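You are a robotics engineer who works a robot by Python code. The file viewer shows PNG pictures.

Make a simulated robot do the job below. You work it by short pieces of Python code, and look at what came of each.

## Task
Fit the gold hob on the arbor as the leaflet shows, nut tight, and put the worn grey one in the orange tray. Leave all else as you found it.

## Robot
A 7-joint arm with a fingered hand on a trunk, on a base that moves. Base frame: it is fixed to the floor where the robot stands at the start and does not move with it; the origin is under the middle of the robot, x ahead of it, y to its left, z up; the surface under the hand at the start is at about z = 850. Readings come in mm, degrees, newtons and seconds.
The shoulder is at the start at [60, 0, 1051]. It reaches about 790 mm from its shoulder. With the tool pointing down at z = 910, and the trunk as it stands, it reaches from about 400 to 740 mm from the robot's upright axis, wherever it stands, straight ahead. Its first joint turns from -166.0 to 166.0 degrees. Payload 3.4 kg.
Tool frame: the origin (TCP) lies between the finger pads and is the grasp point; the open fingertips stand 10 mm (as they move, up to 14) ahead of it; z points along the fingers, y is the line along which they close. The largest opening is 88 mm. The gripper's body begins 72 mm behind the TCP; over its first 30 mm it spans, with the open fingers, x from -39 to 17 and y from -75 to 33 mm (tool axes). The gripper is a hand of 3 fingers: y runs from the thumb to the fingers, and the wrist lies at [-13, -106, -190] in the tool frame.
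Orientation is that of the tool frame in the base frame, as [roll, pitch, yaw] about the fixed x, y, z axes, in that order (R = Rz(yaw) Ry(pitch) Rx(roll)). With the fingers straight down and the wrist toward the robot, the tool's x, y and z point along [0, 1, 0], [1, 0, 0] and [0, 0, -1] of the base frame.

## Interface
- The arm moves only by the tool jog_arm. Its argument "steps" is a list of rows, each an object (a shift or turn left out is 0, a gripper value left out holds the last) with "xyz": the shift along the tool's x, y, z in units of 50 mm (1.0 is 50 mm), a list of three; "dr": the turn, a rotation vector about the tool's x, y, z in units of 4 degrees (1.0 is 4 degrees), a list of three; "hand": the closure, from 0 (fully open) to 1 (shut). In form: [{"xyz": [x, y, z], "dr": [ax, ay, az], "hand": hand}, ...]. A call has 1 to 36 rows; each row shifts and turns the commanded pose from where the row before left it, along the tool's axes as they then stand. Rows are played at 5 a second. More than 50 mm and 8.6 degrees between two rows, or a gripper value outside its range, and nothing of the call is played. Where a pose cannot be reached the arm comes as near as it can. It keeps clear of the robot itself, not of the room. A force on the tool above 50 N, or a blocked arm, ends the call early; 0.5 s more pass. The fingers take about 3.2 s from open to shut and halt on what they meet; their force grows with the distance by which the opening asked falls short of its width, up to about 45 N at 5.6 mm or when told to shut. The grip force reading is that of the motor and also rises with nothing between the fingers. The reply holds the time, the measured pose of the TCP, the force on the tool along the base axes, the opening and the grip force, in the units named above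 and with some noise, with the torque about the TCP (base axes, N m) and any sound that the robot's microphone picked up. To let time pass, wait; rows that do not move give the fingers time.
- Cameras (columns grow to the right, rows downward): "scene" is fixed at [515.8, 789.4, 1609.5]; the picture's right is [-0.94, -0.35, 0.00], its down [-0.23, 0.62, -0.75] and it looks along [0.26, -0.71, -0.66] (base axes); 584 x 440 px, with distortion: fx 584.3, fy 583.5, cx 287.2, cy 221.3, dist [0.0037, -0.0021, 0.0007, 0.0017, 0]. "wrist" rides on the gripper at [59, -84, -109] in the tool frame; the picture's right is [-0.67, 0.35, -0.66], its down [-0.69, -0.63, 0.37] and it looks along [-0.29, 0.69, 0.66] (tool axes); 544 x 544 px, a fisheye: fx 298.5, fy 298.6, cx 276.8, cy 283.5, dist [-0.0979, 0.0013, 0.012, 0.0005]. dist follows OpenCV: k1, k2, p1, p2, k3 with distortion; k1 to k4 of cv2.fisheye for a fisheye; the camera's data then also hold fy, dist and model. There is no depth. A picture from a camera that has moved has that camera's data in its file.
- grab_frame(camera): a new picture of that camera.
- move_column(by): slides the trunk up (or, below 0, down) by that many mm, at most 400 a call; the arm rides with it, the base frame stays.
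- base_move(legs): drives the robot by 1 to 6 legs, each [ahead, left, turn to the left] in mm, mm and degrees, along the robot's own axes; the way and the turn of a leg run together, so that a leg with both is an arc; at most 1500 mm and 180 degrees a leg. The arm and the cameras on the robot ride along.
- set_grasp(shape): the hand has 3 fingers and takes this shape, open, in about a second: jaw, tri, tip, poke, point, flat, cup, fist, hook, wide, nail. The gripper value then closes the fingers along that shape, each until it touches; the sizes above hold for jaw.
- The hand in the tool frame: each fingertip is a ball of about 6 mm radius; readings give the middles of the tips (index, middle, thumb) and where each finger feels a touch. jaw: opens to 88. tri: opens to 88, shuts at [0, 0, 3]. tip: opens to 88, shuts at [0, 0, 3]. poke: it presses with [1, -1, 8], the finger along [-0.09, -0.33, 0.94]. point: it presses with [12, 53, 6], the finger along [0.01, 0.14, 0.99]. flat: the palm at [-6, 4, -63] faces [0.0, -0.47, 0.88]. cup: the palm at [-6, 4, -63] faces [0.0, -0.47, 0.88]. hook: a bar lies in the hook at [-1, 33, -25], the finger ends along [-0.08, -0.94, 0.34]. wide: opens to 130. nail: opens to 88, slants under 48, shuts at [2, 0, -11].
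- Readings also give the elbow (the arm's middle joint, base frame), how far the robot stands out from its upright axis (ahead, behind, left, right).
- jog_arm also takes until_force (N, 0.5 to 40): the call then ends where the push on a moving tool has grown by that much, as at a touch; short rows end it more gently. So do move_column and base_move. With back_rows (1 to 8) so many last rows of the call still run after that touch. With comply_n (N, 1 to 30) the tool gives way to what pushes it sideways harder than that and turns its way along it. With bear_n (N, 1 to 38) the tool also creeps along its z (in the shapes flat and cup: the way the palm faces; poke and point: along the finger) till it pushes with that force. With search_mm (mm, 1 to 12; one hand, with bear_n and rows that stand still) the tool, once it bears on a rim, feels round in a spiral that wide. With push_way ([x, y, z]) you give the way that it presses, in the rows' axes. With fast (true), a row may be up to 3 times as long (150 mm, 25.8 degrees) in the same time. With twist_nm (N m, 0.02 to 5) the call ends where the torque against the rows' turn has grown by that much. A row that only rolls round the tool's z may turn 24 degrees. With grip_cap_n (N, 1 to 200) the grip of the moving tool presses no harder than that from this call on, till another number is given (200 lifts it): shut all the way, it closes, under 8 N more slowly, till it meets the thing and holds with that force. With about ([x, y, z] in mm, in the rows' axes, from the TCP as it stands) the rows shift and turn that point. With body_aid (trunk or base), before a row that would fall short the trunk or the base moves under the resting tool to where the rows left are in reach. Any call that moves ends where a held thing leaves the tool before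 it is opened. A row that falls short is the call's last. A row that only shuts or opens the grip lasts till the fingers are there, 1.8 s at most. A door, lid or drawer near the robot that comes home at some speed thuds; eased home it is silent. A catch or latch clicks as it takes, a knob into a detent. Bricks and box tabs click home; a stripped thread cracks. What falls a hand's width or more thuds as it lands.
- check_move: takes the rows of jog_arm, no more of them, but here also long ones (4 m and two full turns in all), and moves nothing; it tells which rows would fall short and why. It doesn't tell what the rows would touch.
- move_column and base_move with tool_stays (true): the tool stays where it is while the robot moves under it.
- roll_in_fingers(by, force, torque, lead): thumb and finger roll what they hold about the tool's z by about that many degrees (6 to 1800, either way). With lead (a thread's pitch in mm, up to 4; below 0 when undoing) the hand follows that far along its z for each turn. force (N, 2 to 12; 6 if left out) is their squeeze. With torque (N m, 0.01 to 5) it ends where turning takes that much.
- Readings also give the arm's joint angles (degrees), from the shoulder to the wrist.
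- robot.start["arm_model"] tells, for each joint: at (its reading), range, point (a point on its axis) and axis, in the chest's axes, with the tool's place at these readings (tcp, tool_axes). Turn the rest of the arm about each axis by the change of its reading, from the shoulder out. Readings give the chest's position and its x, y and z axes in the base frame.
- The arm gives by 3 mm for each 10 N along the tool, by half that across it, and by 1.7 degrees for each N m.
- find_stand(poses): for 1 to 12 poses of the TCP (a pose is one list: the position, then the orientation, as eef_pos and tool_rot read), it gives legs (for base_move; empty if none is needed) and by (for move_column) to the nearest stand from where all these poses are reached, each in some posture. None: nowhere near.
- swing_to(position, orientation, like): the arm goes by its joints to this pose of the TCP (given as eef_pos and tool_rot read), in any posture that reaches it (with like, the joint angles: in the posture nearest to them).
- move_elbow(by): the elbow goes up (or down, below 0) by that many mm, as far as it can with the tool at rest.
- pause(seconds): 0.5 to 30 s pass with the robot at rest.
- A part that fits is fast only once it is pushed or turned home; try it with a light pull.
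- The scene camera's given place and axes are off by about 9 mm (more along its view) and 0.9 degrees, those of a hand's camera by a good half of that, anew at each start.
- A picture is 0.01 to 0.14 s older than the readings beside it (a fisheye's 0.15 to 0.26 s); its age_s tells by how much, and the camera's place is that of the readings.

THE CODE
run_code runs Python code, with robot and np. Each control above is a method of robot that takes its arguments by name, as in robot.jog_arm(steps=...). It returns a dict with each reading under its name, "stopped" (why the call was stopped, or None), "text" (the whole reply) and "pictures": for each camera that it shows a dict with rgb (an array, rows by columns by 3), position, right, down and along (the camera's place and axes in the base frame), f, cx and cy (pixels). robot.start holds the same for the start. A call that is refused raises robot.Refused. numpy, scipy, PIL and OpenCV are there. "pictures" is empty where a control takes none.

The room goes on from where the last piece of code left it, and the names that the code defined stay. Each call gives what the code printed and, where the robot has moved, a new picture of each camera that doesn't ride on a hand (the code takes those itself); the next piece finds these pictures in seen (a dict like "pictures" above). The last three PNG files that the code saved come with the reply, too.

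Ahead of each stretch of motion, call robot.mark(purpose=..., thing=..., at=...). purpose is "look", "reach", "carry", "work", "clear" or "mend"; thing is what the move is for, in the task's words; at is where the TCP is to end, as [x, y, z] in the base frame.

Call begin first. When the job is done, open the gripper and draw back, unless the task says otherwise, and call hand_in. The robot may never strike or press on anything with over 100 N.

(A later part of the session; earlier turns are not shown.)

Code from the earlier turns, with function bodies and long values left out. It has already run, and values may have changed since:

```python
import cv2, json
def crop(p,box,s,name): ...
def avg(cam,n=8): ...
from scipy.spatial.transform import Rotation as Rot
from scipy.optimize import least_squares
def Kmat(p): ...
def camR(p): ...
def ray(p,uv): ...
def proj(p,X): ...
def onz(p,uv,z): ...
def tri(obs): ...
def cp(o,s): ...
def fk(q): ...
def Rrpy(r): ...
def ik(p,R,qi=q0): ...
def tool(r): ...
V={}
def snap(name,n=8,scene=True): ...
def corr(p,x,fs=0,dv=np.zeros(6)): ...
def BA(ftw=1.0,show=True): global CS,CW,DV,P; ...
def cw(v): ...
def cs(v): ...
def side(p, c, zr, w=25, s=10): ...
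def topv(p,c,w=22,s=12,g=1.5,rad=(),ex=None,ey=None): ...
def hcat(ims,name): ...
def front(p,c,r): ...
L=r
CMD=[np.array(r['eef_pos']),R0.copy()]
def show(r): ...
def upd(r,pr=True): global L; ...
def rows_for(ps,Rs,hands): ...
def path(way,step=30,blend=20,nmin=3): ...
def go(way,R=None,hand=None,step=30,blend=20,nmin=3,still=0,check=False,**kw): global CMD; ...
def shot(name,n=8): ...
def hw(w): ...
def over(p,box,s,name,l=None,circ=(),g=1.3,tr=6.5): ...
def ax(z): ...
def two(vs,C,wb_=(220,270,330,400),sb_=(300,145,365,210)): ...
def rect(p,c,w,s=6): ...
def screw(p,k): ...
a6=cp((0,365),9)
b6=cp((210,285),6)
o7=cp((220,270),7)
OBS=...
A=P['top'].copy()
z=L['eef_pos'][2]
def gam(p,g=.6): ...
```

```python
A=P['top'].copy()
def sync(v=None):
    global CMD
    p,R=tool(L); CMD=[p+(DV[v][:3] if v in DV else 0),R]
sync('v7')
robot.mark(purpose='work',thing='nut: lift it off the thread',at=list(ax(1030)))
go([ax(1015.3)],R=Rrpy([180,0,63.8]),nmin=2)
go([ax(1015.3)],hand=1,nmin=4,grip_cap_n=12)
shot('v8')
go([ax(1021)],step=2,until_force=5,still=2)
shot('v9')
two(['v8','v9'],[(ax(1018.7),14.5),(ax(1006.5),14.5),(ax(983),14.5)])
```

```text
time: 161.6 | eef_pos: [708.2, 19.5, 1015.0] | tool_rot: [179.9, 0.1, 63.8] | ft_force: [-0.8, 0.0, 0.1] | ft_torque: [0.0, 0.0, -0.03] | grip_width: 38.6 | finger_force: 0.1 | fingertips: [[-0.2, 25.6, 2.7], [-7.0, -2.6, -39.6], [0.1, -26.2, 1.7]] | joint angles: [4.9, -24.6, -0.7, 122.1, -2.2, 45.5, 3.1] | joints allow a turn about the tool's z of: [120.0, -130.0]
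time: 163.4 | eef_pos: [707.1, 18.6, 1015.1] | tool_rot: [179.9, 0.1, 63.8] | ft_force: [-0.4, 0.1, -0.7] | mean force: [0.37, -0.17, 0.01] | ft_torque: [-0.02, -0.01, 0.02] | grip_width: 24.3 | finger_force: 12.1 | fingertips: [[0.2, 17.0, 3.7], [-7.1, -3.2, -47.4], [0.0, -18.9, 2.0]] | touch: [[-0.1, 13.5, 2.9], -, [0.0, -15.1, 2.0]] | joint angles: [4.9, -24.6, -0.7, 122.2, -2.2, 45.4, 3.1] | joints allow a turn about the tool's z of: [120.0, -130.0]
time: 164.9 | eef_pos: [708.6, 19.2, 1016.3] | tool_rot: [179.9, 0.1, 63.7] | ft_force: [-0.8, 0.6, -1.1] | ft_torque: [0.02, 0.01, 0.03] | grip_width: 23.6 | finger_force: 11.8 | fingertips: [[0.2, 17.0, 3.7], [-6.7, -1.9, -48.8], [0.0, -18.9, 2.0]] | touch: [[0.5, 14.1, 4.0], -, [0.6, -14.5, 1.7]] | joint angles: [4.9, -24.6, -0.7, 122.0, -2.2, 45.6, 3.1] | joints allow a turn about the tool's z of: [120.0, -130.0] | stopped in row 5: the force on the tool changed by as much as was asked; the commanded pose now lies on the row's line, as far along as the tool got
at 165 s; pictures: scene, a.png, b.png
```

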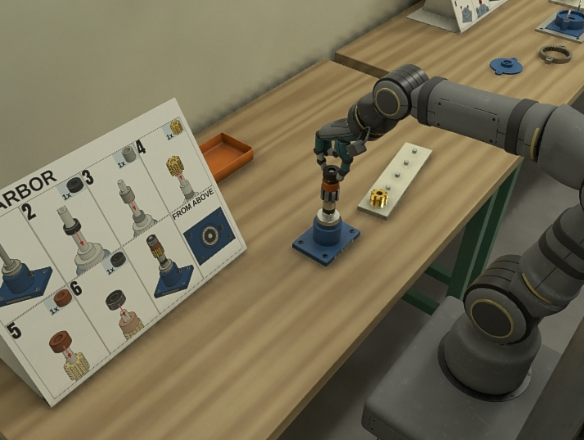

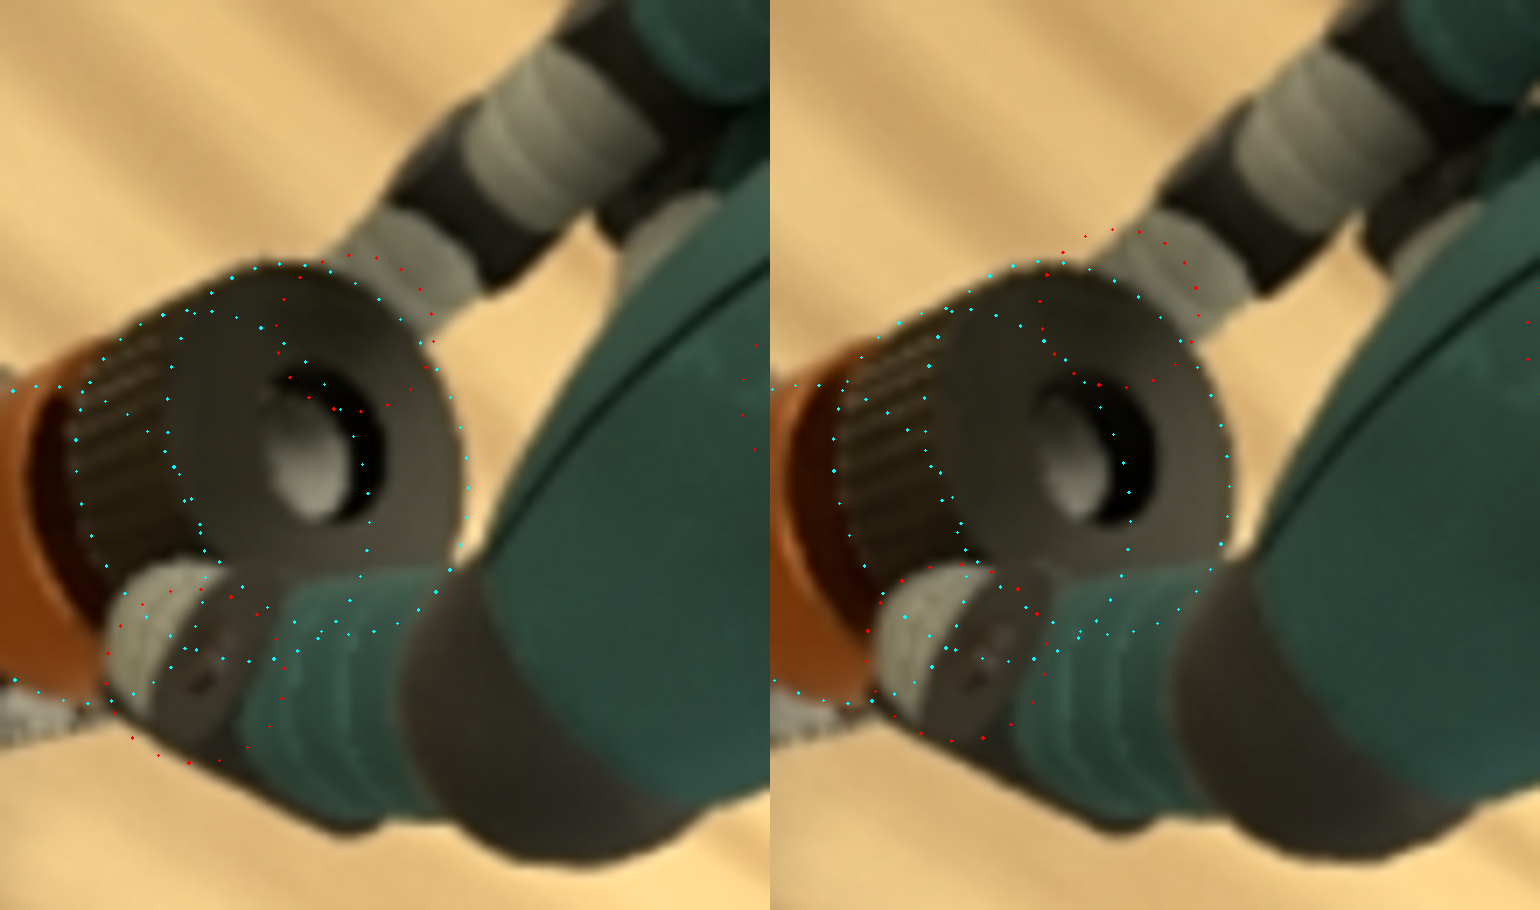

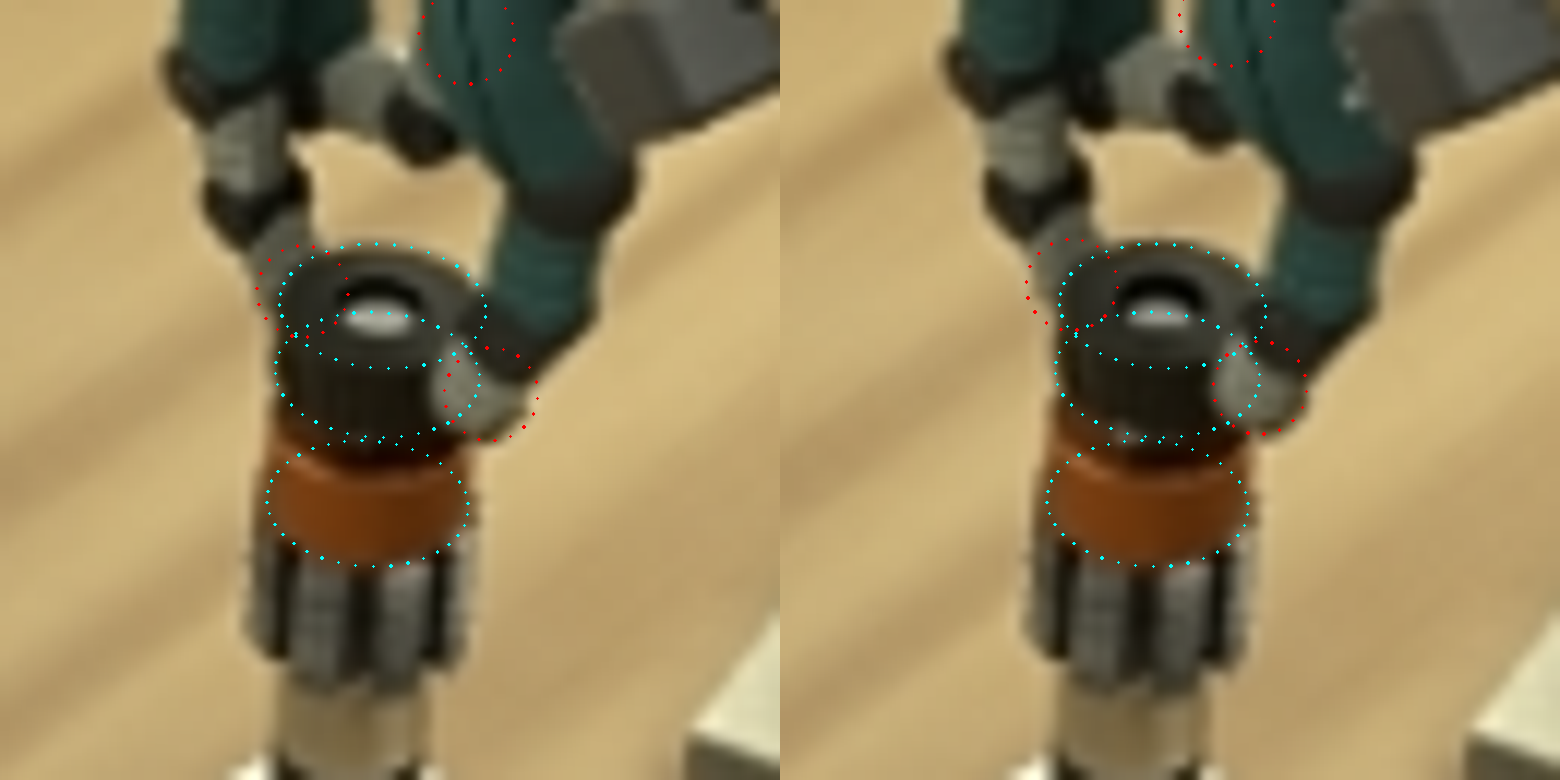

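```python
CMD[0]=ax(1016.5)
go([ax(1018.5)],R=Rrpy([180,0,110]),nmin=9,still=3,twist_nm=0.25)
shot('v10')
def regv(v,pr=True):
    # refine this wrist view's pose on the base's screws
    ob=[]
    for k in ['h1','h2','h3','h4']:
        uv,a=screw(cw(v),k)
        if 82.5<a<89 and np.linalg.norm(uv-proj(cw(v),P[k])[0])<3.5: ob.append((k,uv))
    f=lambda d:np.r_[np.ravel([(proj(corr(V[v]['w'],CW[:6],CW[6],d),P[k])[0]-uv)/.15 for k,uv in ob]),d/[.5,.5,.5,.04,.04,.04]]
    DV[v]=least_squares(f,np.zeros(6)).x
    if pr: print(v,[k for k,_ in ob],DV[v],'tcp',np.array(V[v]['last']['eef_pos'])+DV[v][:3])
for v in ('v8','v9','v10'): regv(v)
hcat([side(gam(cw(v)),front(cw(v),A,14.5),(975,1055),w=19) for v in ('v7','v8','v9','v10')],'b.png')
```

```text
time: 167.4 | eef_pos: [708.0, 19.8, 1018.4] | tool_rot: [179.9, 0.1, 109.8] | ft_force: [-0.1, 0.7, -0.9] | mean force: [0.83, 0.3, -0.97] | ft_torque: [0.0, -0.03, 0.0] | grip_width: 23.5 | finger_force: 11.8 | fingertips: [[0.2, 17.0, 3.7], [-6.7, -1.9, -48.8], [0.0, -18.9, 2.0]] | touch: [[0.0, 14.1, 4.0], -, [0.0, -14.9, 1.4]] | joint angles: [-17.0, -16.5, -31.5, 112.4, 23.7, 60.6, -61.4] | joints allow a turn about the tool's z of: [170.0, -80.0]
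v8 ['h1', 'h2', 'h3'] [ 0.19 -0.57  0.03 -0.02 -0.01 -0.01] tcp [ 707.29   18.03 1015.13]
v9 ['h1', 'h2', 'h3'] [ 0.12 -0.06  0.65 -0.01 -0.01  0.01] tcp [ 708.72   19.14 1016.95]
v10 ['h1', 'h2', 'h3', 'h4'] [ 0.04 -0.61 -0.07 -0.02 -0.   -0.01] tcp [ 708.04   19.19 1018.33]
at 167 s; pictures: scene, b.png
```

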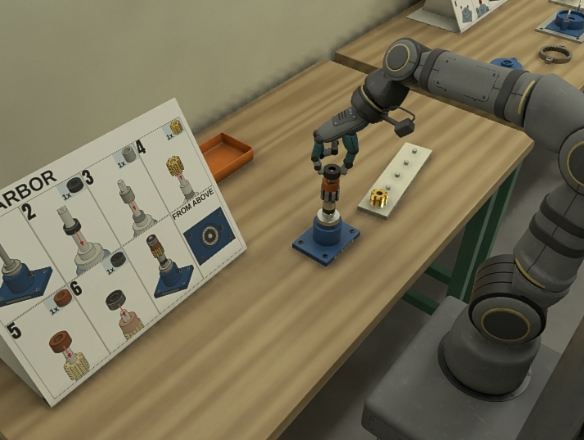

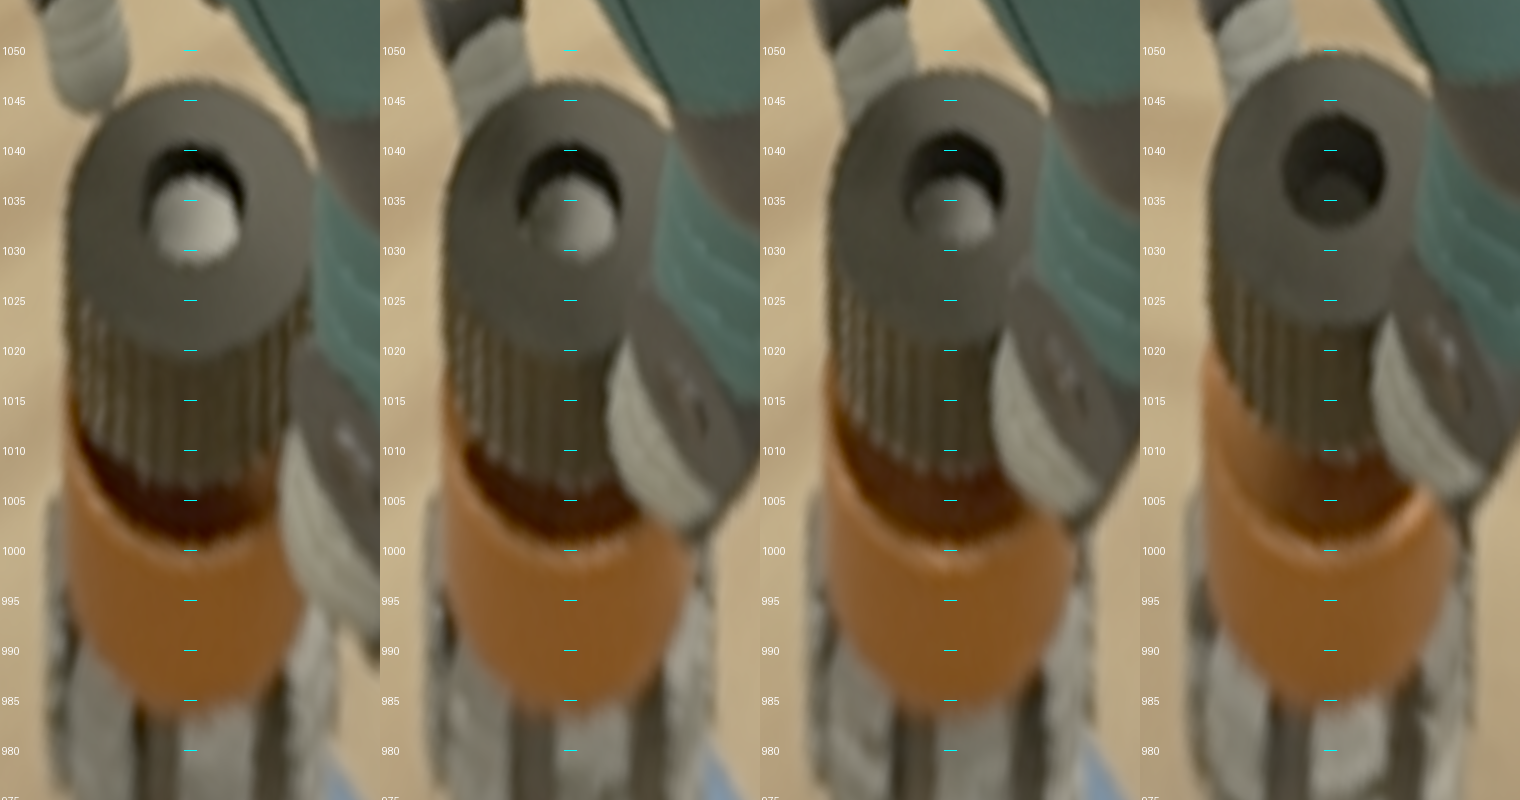

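```python
go([ax(1034)],step=4,until_force=8,still=1)
shot('v11'); regv('v11')
two(['v11'],[(ax(1037.4),14.5),(ax(1025.2),14.5),(ax(983),14.5)],wb_=(190,270,330,400),sb_=(300,135,365,210))
```

```text
time: 169.3 | eef_pos: [709.0, 19.2, 1033.7] | tool_rot: [-180.0, 0.1, 109.8] | ft_force: [0.2, 0.0, 0.0] | ft_torque: [0.0, -0.01, 0.01] | grip_width: 13.2 | finger_force: 0.1 | fingertips: [[0.9, 8.6, 2.5], [-6.9, -3.1, -47.9], [-0.3, -8.8, 1.3]] | joint angles: [-16.8, -16.5, -30.9, 109.6, 23.1, 63.0, -59.7] | joints allow a turn about the tool's z of: [160.0, -80.0] | stopped in row 7: the held thing left the tool; the commanded pose is now the measured one
v11 ['h1', 'h2', 'h3', 'h4'] [-0.51 -0.18 -0.3  -0.01  0.02 -0.  ] tcp [ 708.49   19.02 1033.4 ]
at 170 s; pictures: scene, a.png, b.png
```

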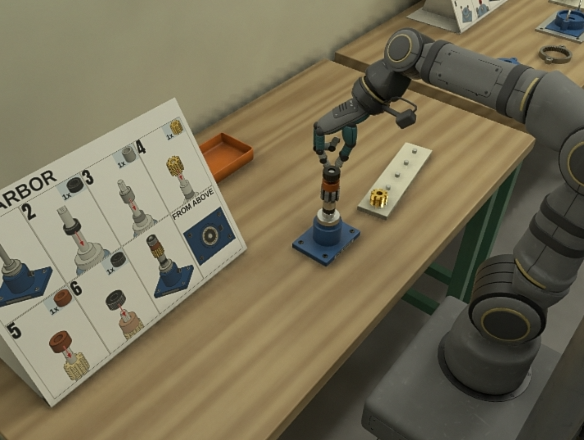

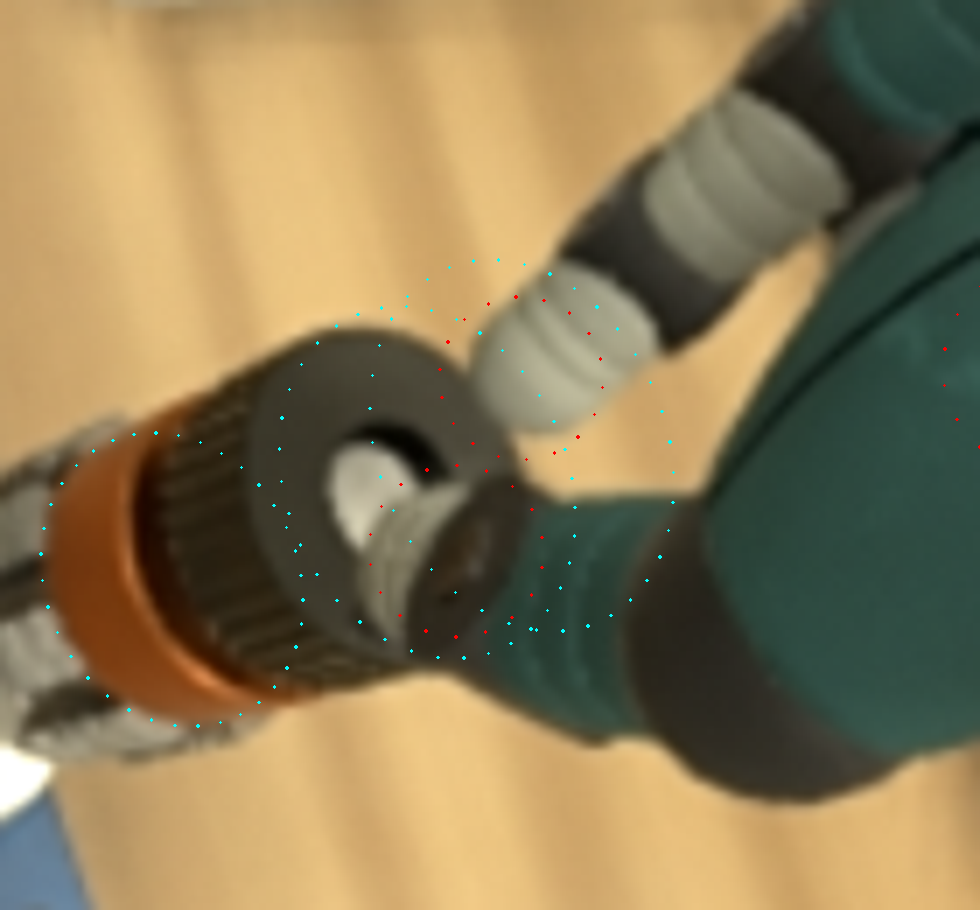

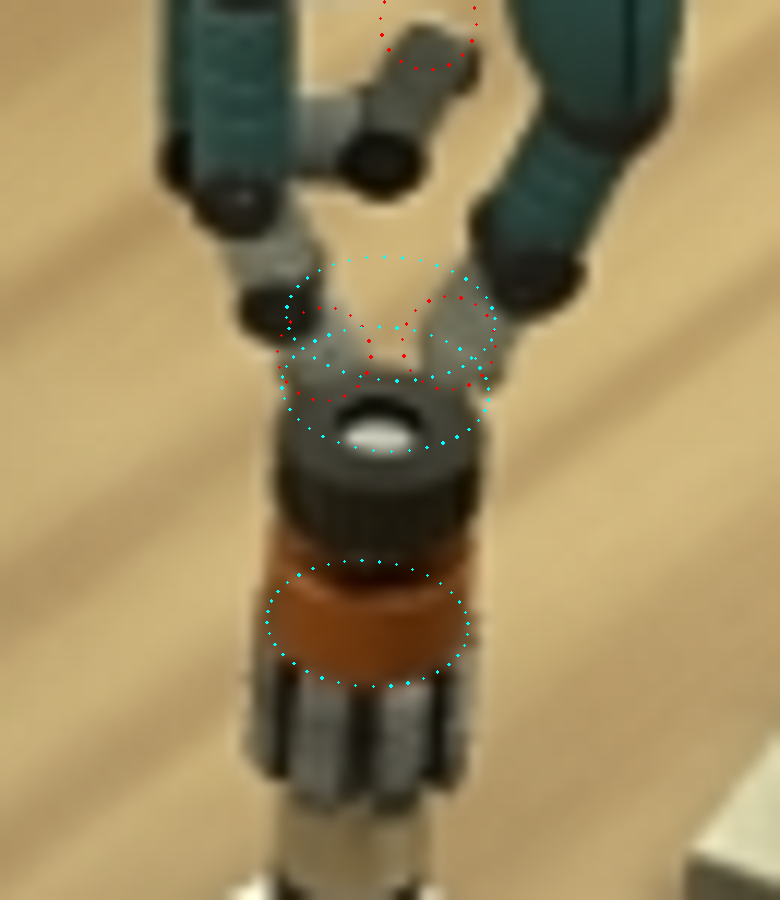

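```python
robot.mark(purpose='mend',thing='nut: grip it anew with three fingers',at=list(ax(1015)))
upd(robot.set_grasp(shape='tri'))
CMD=[np.array([708.5,19.05,1033.5]),Rrpy([180,0.1,109.8])]
go([ax(1015)],R=Rrpy([180,0,45]),hand=hw(40),nmin=12,still=2)
shot('v12'); regv('v12')
two(['v12'],[(ax(1018.7),14.5),(ax(1006.5),14.5),(ax(983),14.5)])
```

```text
time: 170.5 | eef_pos: [709.0, 19.3, 1033.7] | tool_rot: [-180.0, 0.1, 109.8] | ft_force: [-0.3, 0.5, -0.2] | ft_torque: [-0.01, 0.02, 0.02] | grip_width: 82.3 | finger_force: 0.0 | fingertips: [[5.9, 46.8, 3.3], [-7.3, 47.3, 3.7], [0.3, -47.5, 1.2]] | joint angles: [-16.8, -16.5, -30.9, 109.7, 23.1, 63.0, -59.6]
time: 173.5 | eef_pos: [708.8, 21.8, 1014.8] | tool_rot: [-179.9, -0.3, 45.1] | ft_force: [-0.4, -0.6, -0.2] | mean force: [0.07, 0.21, -0.41] | ft_torque: [0.03, -0.02, 0.01] | grip_width: 39.7 | finger_force: 0.0 | fingertips: [[7.8, 27.6, 3.9], [-7.1, 25.8, 2.7], [0.0, -27.3, 2.6]] | joint angles: [13.7, -24.0, 12.1, 121.1, -12.9, 49.2, 30.9] | joints allow a turn about the tool's z of: [100.0, -150.0]
v12 ['h1', 'h2', 'h3'] [-0.2  -0.64 -0.07 -0.02  0.01  0.01] tcp [ 708.6    21.16 1014.73]
at 174 s; pictures: scene, a.png, b.png
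```

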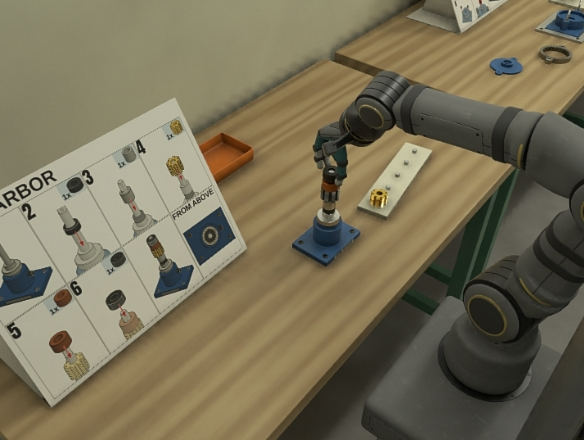

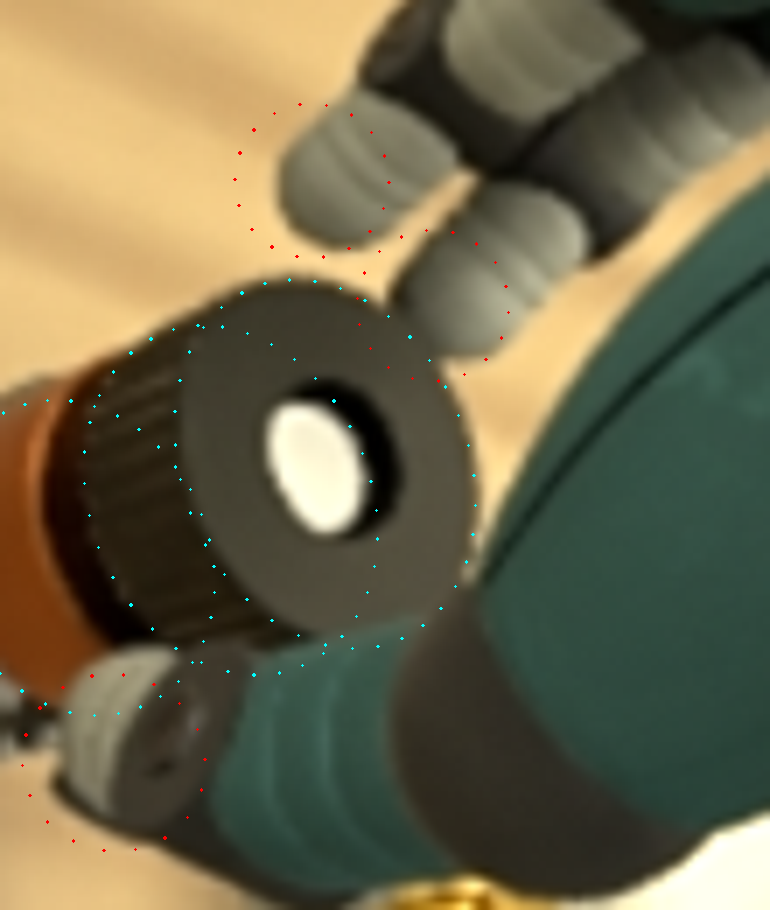

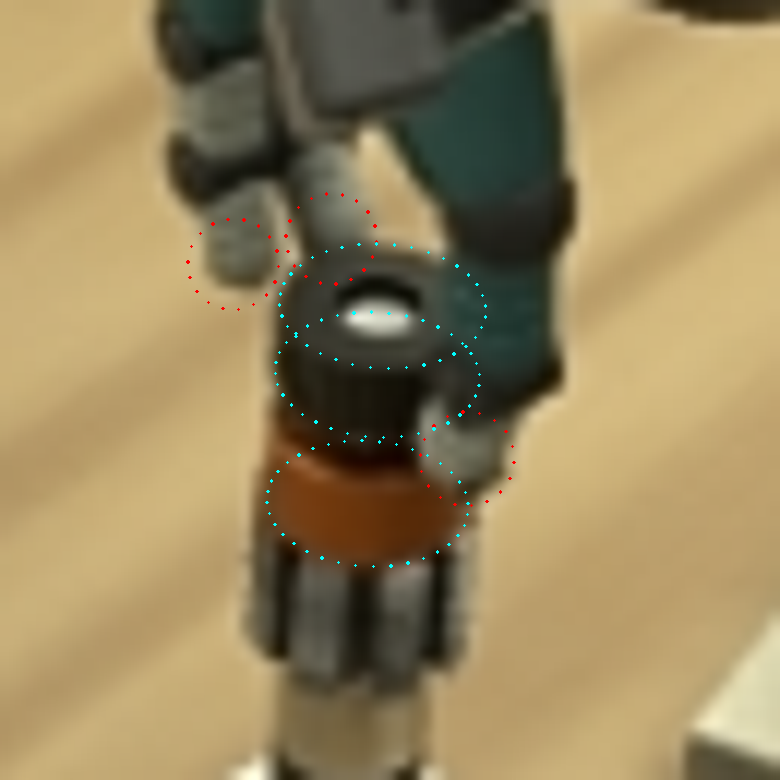

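```python
offs=[];rots=[]
for v in V:
    p,R=tool(V[v]['last']); w=V[v]['w']; offs.append(R.T@(w['position']-p)); rots.append(R.T@camR(w))
    print(v,offs[-1],DV.get(v),V[v].get('cmd',[None])[0],p)
OFF=np.mean(offs,0); RTC=Rot.from_matrix(rots).mean().as_matrix(); print(OFF,np.std(offs,0))
def tcpv(v,d=True):
    w=V[v]['w']; R=camR(w)@RTC.T; p=w['position']-R@OFF
    if d and v in DV:
        R=Rot.from_rotvec(np.radians(DV[v][3:])).as_matrix()@R; p=w['position']+DV[v][:3]-R@OFF
    return p,R
for v in V: print(v,tcpv(v,False)[0],tcpv(v)[0],Rot.from_matrix(tcpv(v)[1]).as_euler('xyz',degrees=True),V[v]['sd'])
```

```text
v0 [  59.9  -83.3 -108.1] [-0.38 -0.23 -0.13  0.02  0.04 -0.05] None [ 460.2  -68.3 1160.6]
v1 [  58.6  -83.1 -109.2] [ 0.06  0.07 -0.04  0.01 -0.01 -0.01] None [ 459.4  -67.7 1070.2]
v2 [  58.38  -83.08 -108.24] [ 0.57  0.92 -1.24  0.03 -0.02  0.06] None [ 751.7  -39.5 1070.9]
v3 [  59.32  -83.08 -106.64] [-0.89  0.34  0.13 -0.03  0.06 -0.01] [ 708.68   18.73 1030.  ] [ 709.3   17.6 1030.1]
v4 [  59.23  -82.1  -107.24] [-0.03 -0.25  0.89  0.01 -0.01 -0.  ] [ 709.07   19.01 1008.5 ] [ 708.2   19.1 1007.8]
v5 [  59.29  -83.99 -108.75] [ 0.07 -0.36  0.14 -0.03 -0.   -0.  ] [ 709.07   19.01 1008.5 ] [ 709.6   19.5 1008.9]
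v6 [  59.93  -84.27 -108.07] [ 0.11 -0.04 -0.01  0.   -0.01  0.  ] [ 709.07   19.01 1008.5 ] [ 710.3   20.7 1015.2]
v7 [  58.55  -84.34 -108.85] [ 0.56 -0.1   0.02 -0.01 -0.04  0.01] [ 709.07   19.01 1008.5 ] [ 708.1   21.4 1017.4]
v8 [  60.85  -83.23 -108.75] [ 0.19 -0.57  0.03 -0.02 -0.01 -0.01] [ 708.46   19.79 1015.3 ] [ 707.1   18.6 1015.1]
v9 [  58.61  -83.3  -107.45] [ 0.12 -0.06  0.65 -0.01 -0.01  0.01] [ 708.6   19.2 1016.3] [ 708.6   19.2 1016.3]
v10 [  58.51  -82.84 -108.55] [ 0.04 -0.61 -0.07 -0.02 -0.   -0.01] [ 708.46   19.79 1018.5 ] [ 708.    19.8 1018.4]
v11 [  59.05  -83.36 -109.2 ] [-0.51 -0.18 -0.3  -0.01  0.02 -0.  ] [ 709.    19.2 1033.7] [ 709.    19.2 1033.7]
v12 [  59.76  -82.75 -109.54] [-0.2  -0.64 -0.07 -0.02  0.01  0.01] [ 708.46   19.79 1015.  ] [ 708.8   21.8 1014.8]
[  59.23  -83.29 -108.35] [0.7  0.59 0.81]
v0 [ 460.38  -67.7  1160.53] [ 459.87  -67.96 1160.33] [179.96   0.05  89.99] [0. 0. 0.]
v1 [ 459.69  -68.25 1071.08] [ 459.76  -68.18 1071.04] [179.97  -0.01  90.04] [0. 0. 0.]
v2 [ 751.43  -40.67 1070.9 ] [ 752.13  -39.63 1069.64] [179.93   0.02  71.53] [0. 0. 0.]
v3 [ 709.48   17.51 1028.45] [ 708.46   17.78 1028.56] [179.97   0.04  71.53] [0. 0. 0.]
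v4 [ 709.35   18.43 1006.92] [ 709.34   18.19 1007.82] [179.85   0.06  71.53] [0. 0. 0.]
v5 [ 708.83   19.86 1009.18] [ 708.9    19.44 1009.36] [179.96   0.21  71.49] [0. 0. 0.]
v6 [ 709.49   19.56 1014.73] [ 709.61   19.52 1014.73] [-179.83    0.33 -179.62] [0. 0. 0.]
v7 [ 707.03   21.02 1018.18] [ 707.68   20.92 1018.24] [179.47   0.38  63.71] [0. 0. 0.]
v8 [ 707.97   20.09 1015.49] [ 708.17   19.48 1015.55] [179.87   0.09  63.84] [0. 0. 0.]
v9 [ 708.26   18.83 1015.22] [ 708.4    18.75 1015.89] [179.94   0.01  63.68] [0. 0. 0.]
v10 [ 708.4    19.49 1018.3 ] [ 708.44   18.83 1018.25] [-179.99   -0.02  109.81] [0. 0. 0.]
v11 [ 708.88   19.31 1034.37] [ 708.33   19.11 1034.04] [-179.98   -0.07  109.79] [0. 0. 0.]
v12 [ 709.44   21.72 1016.05] [ 709.24   21.05 1016.  ] [-179.92   -0.25   45.07] [0. 0. 0.]
at 174 s; pictures: none, as the robot has not moved
```

```python
def est(v):
    p,R=tcpv(v); p2,R2=tool(V[v]['last']); return .65*p+.35*p2,Rot.from_matrix([R,R2,R2]).mean().as_matrix()
CMD=list(est('v12')); print(CMD[0])
go([ax(1014.8)],R=Rrpy([180,0,45]),hand=1,nmin=2,still=7,grip_cap_n=25)
shot('v13'); regv('v13'); print(est('v13')[0])
two(['v13'],[(ax(1018.7),14.5),(ax(1006.5),14.5),(ax(983),14.5)])
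```

```text
[ 709.09   21.31 1015.58]
time: 175.4 | eef_pos: [708.3, 19.1, 1014.9] | tool_rot: [-179.8, 0.2, 45.1] | ft_force: [0.5, -1.5, 0.1] | mean force: [0.07, -0.42, 0.39] | ft_torque: [-0.01, -0.05, 0.01] | grip_width: 19.7 | finger_force: 17.5 | fingertips: [[8.5, 16.0, 3.9], [-6.4, 16.0, 2.8], [-0.4, -19.2, 4.2]] | touch: [[6.5, 12.2, 3.9], [-6.6, 12.3, 3.0], [0.1, -15.3, 3.3]] | joint angles: [13.8, -23.9, 12.1, 121.2, -13.2, 49.4, 30.7] | joints allow a turn about the tool's z of: [100.0, -150.0]
v13 ['h1', 'h2', 'h3'] [-0.1  -0.24  0.07 -0.01  0.    0.01] tcp [ 708.2    18.86 1014.97]
[ 707.72   19.1  1015.  ]
at 175 s; pictures: scene, a.png, b.png
```

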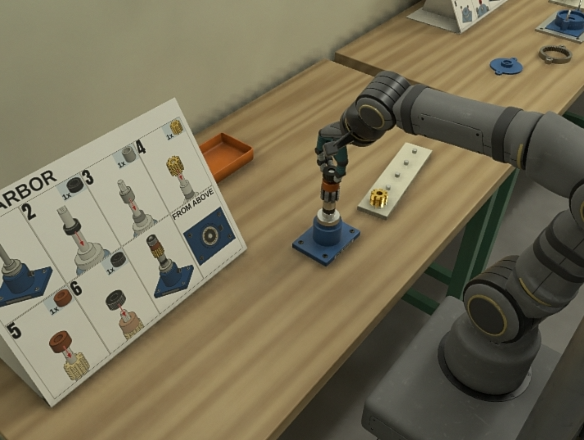

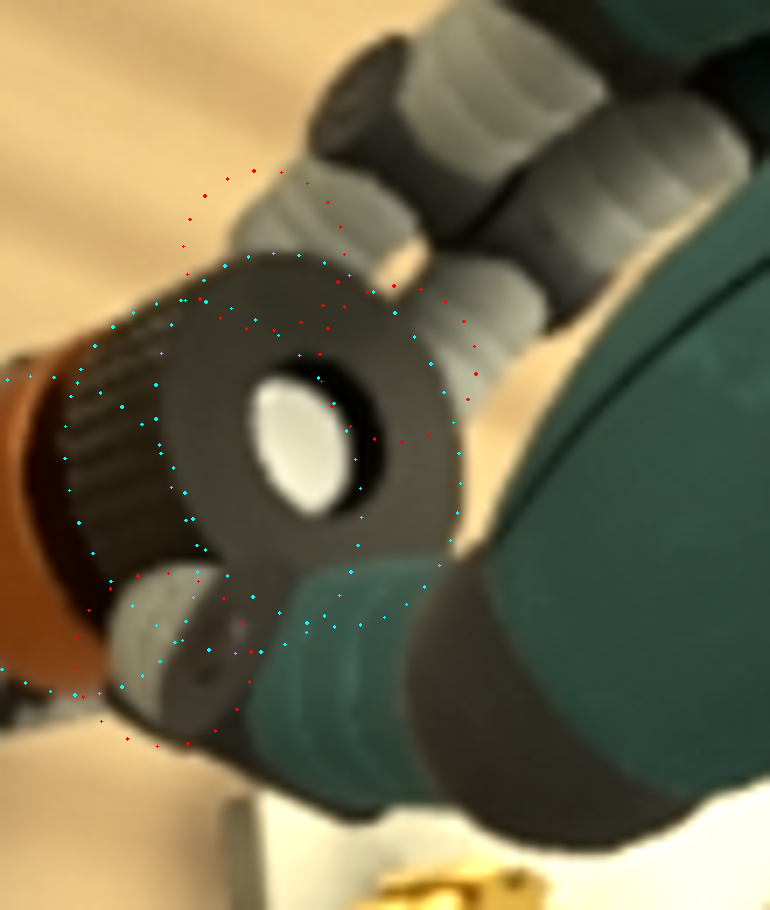

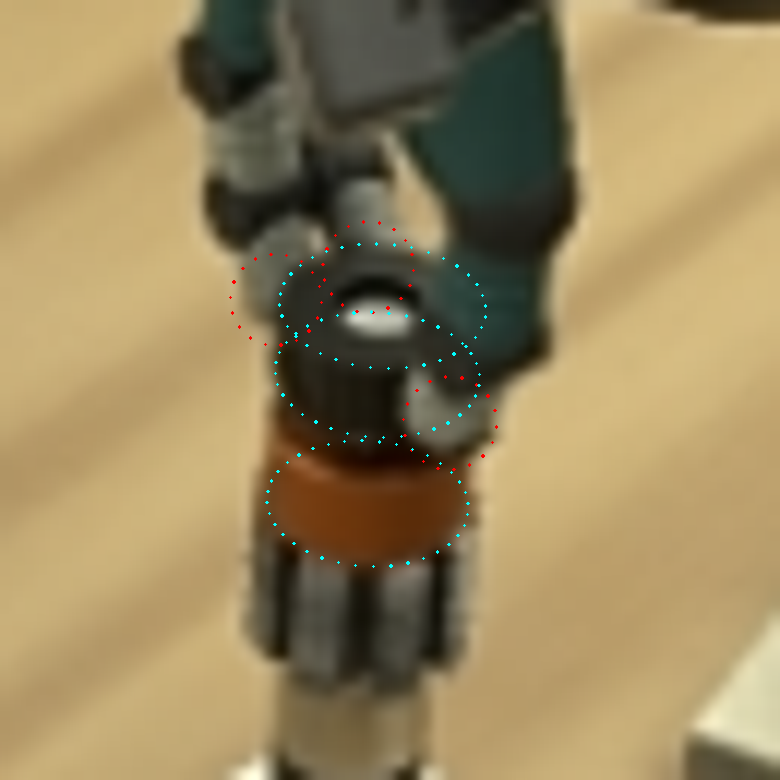

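```python
robot.mark(purpose='work',thing='nut: twist it off the arbor',at=list(ax(1028)))
go([ax(1028)],R=Rrpy([180,0,90]),nmin=14,until_force=7,still=2)
shot('v14'); regv('v14'); z=est('v14')[0][2]
two(['v14'],[(ax(z+3.7),14.5),(ax(z-8.5),14.5),(ax(983),14.5)],wb_=(190,270,330,400),sb_=(300,135,365,210))
```

```text
time: 179.2 | eef_pos: [708.4, 18.3, 1027.7] | tool_rot: [-179.7, 0.1, 90.1] | ft_force: [0.0, -0.2, -0.8] | mean force: [0.04, 0.07, -0.31] | ft_torque: [-0.03, 0.0, -0.01] | grip_width: 19.8 | finger_force: 17.2 | fingertips: [[7.3, 16.3, 3.7], [-7.9, 15.3, 3.3], [-1.9, -17.7, 3.4]] | touch: [[5.9, 13.5, 3.7], [-7.3, 12.1, 2.8], [-1.0, -15.1, 2.3]] | joint angles: [-9.4, -21.8, -19.7, 116.4, 12.6, 52.3, -34.5] | joints allow a turn about the tool's z of: [140.0, -100.0]
v14 ['h1', 'h2', 'h3', 'h4'] [-0.64  0.56 -0.72  0.02  0.03  0.02] tcp [ 707.76   18.86 1026.98]
at 179 s; pictures: scene, a.png, b.png
```

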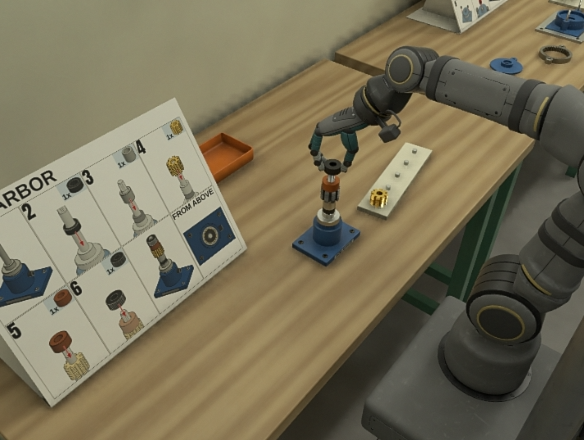

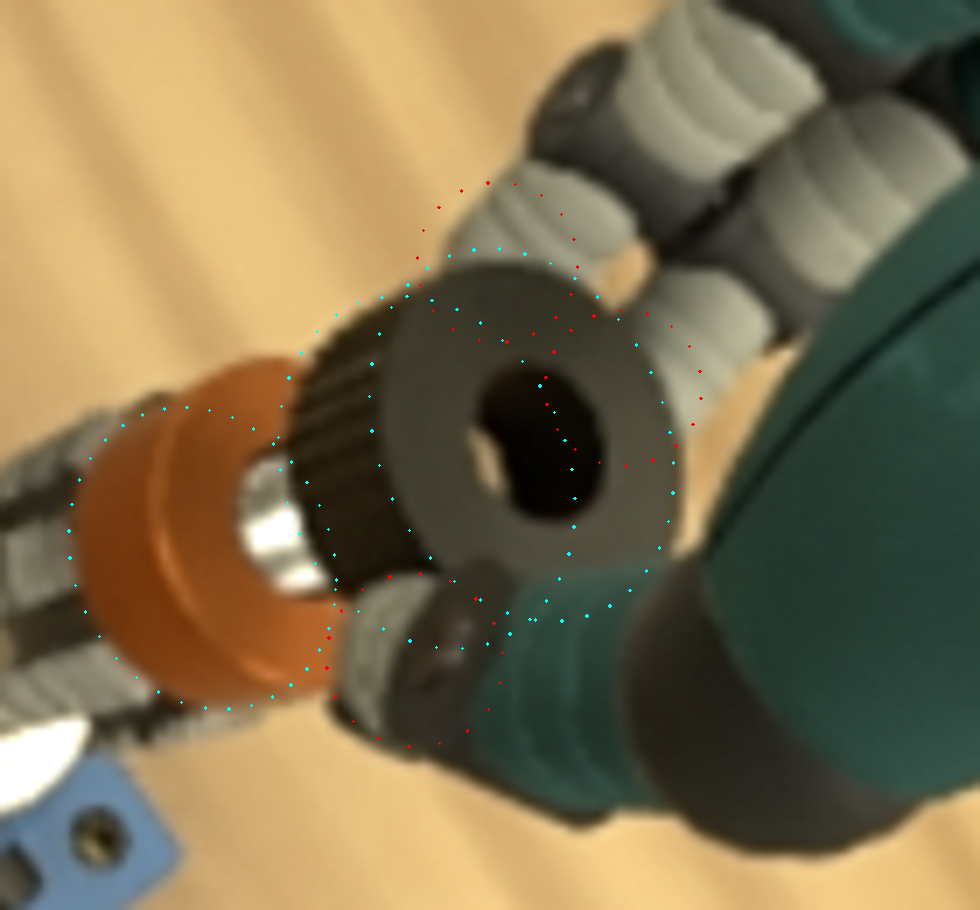

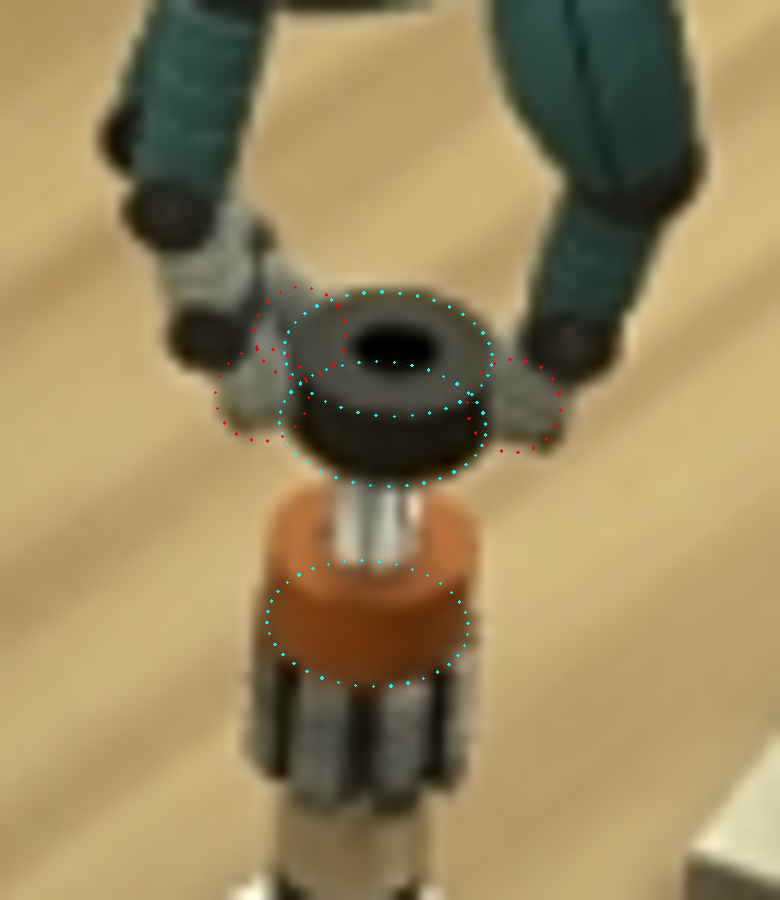

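```python
CMD=list(est('v14'))
def at(k,z): return np.array([P[k][0],P[k][1],z])
RP=Rrpy([180,0,65])
robot.mark(purpose='carry',thing='nut: park it on a peg',at=list(at('p2',871)))
way=[ax(1050),at('p2',990)+[10,30,0],at('p2',930),at('p2',893)]
go(way,R=RP,step=42,blend=60,check=True)
go(way,R=RP,step=42,blend=60,still=2)
shot('v15')
crop(V['v15']['w'],(60,190,360,490),4,'a.png'); crop(V['v15']['s'],(350,120,450,220),10,'b.png')
```

```text
12 every row is in reach
fingertips at the last pose, as now bent (base frame): [[641.0, -208.0, 890.0], [634.0, -221.0, 890.0], [606.0, -202.0, 890.0]]
time: 182.2 | eef_pos: [623.2, -208.7, 893.8] | tool_rot: [-180.0, 0.0, 65.0] | ft_force: [-0.5, 0.3, -1.3] | mean force: [0.11, -0.03, -0.94] | ft_torque: [-0.02, 0.0, 0.0] | grip_width: 19.9 | finger_force: 17.6 | fingertips: [[6.2, 16.7, 4.3], [-7.7, 15.1, 3.0], [2.6, -18.0, 2.1]] | touch: [[6.1, 14.7, 3.7], [-5.9, 11.2, 3.4], [2.1, -14.7, 2.3]] | joint angles: [3.6, 11.3, -49.9, 113.5, 53.1, 43.4, -79.6] | joints allow a turn about the tool's z of: [20.0, -120.0]
at 182 s; pictures: scene, a.png, b.png
```

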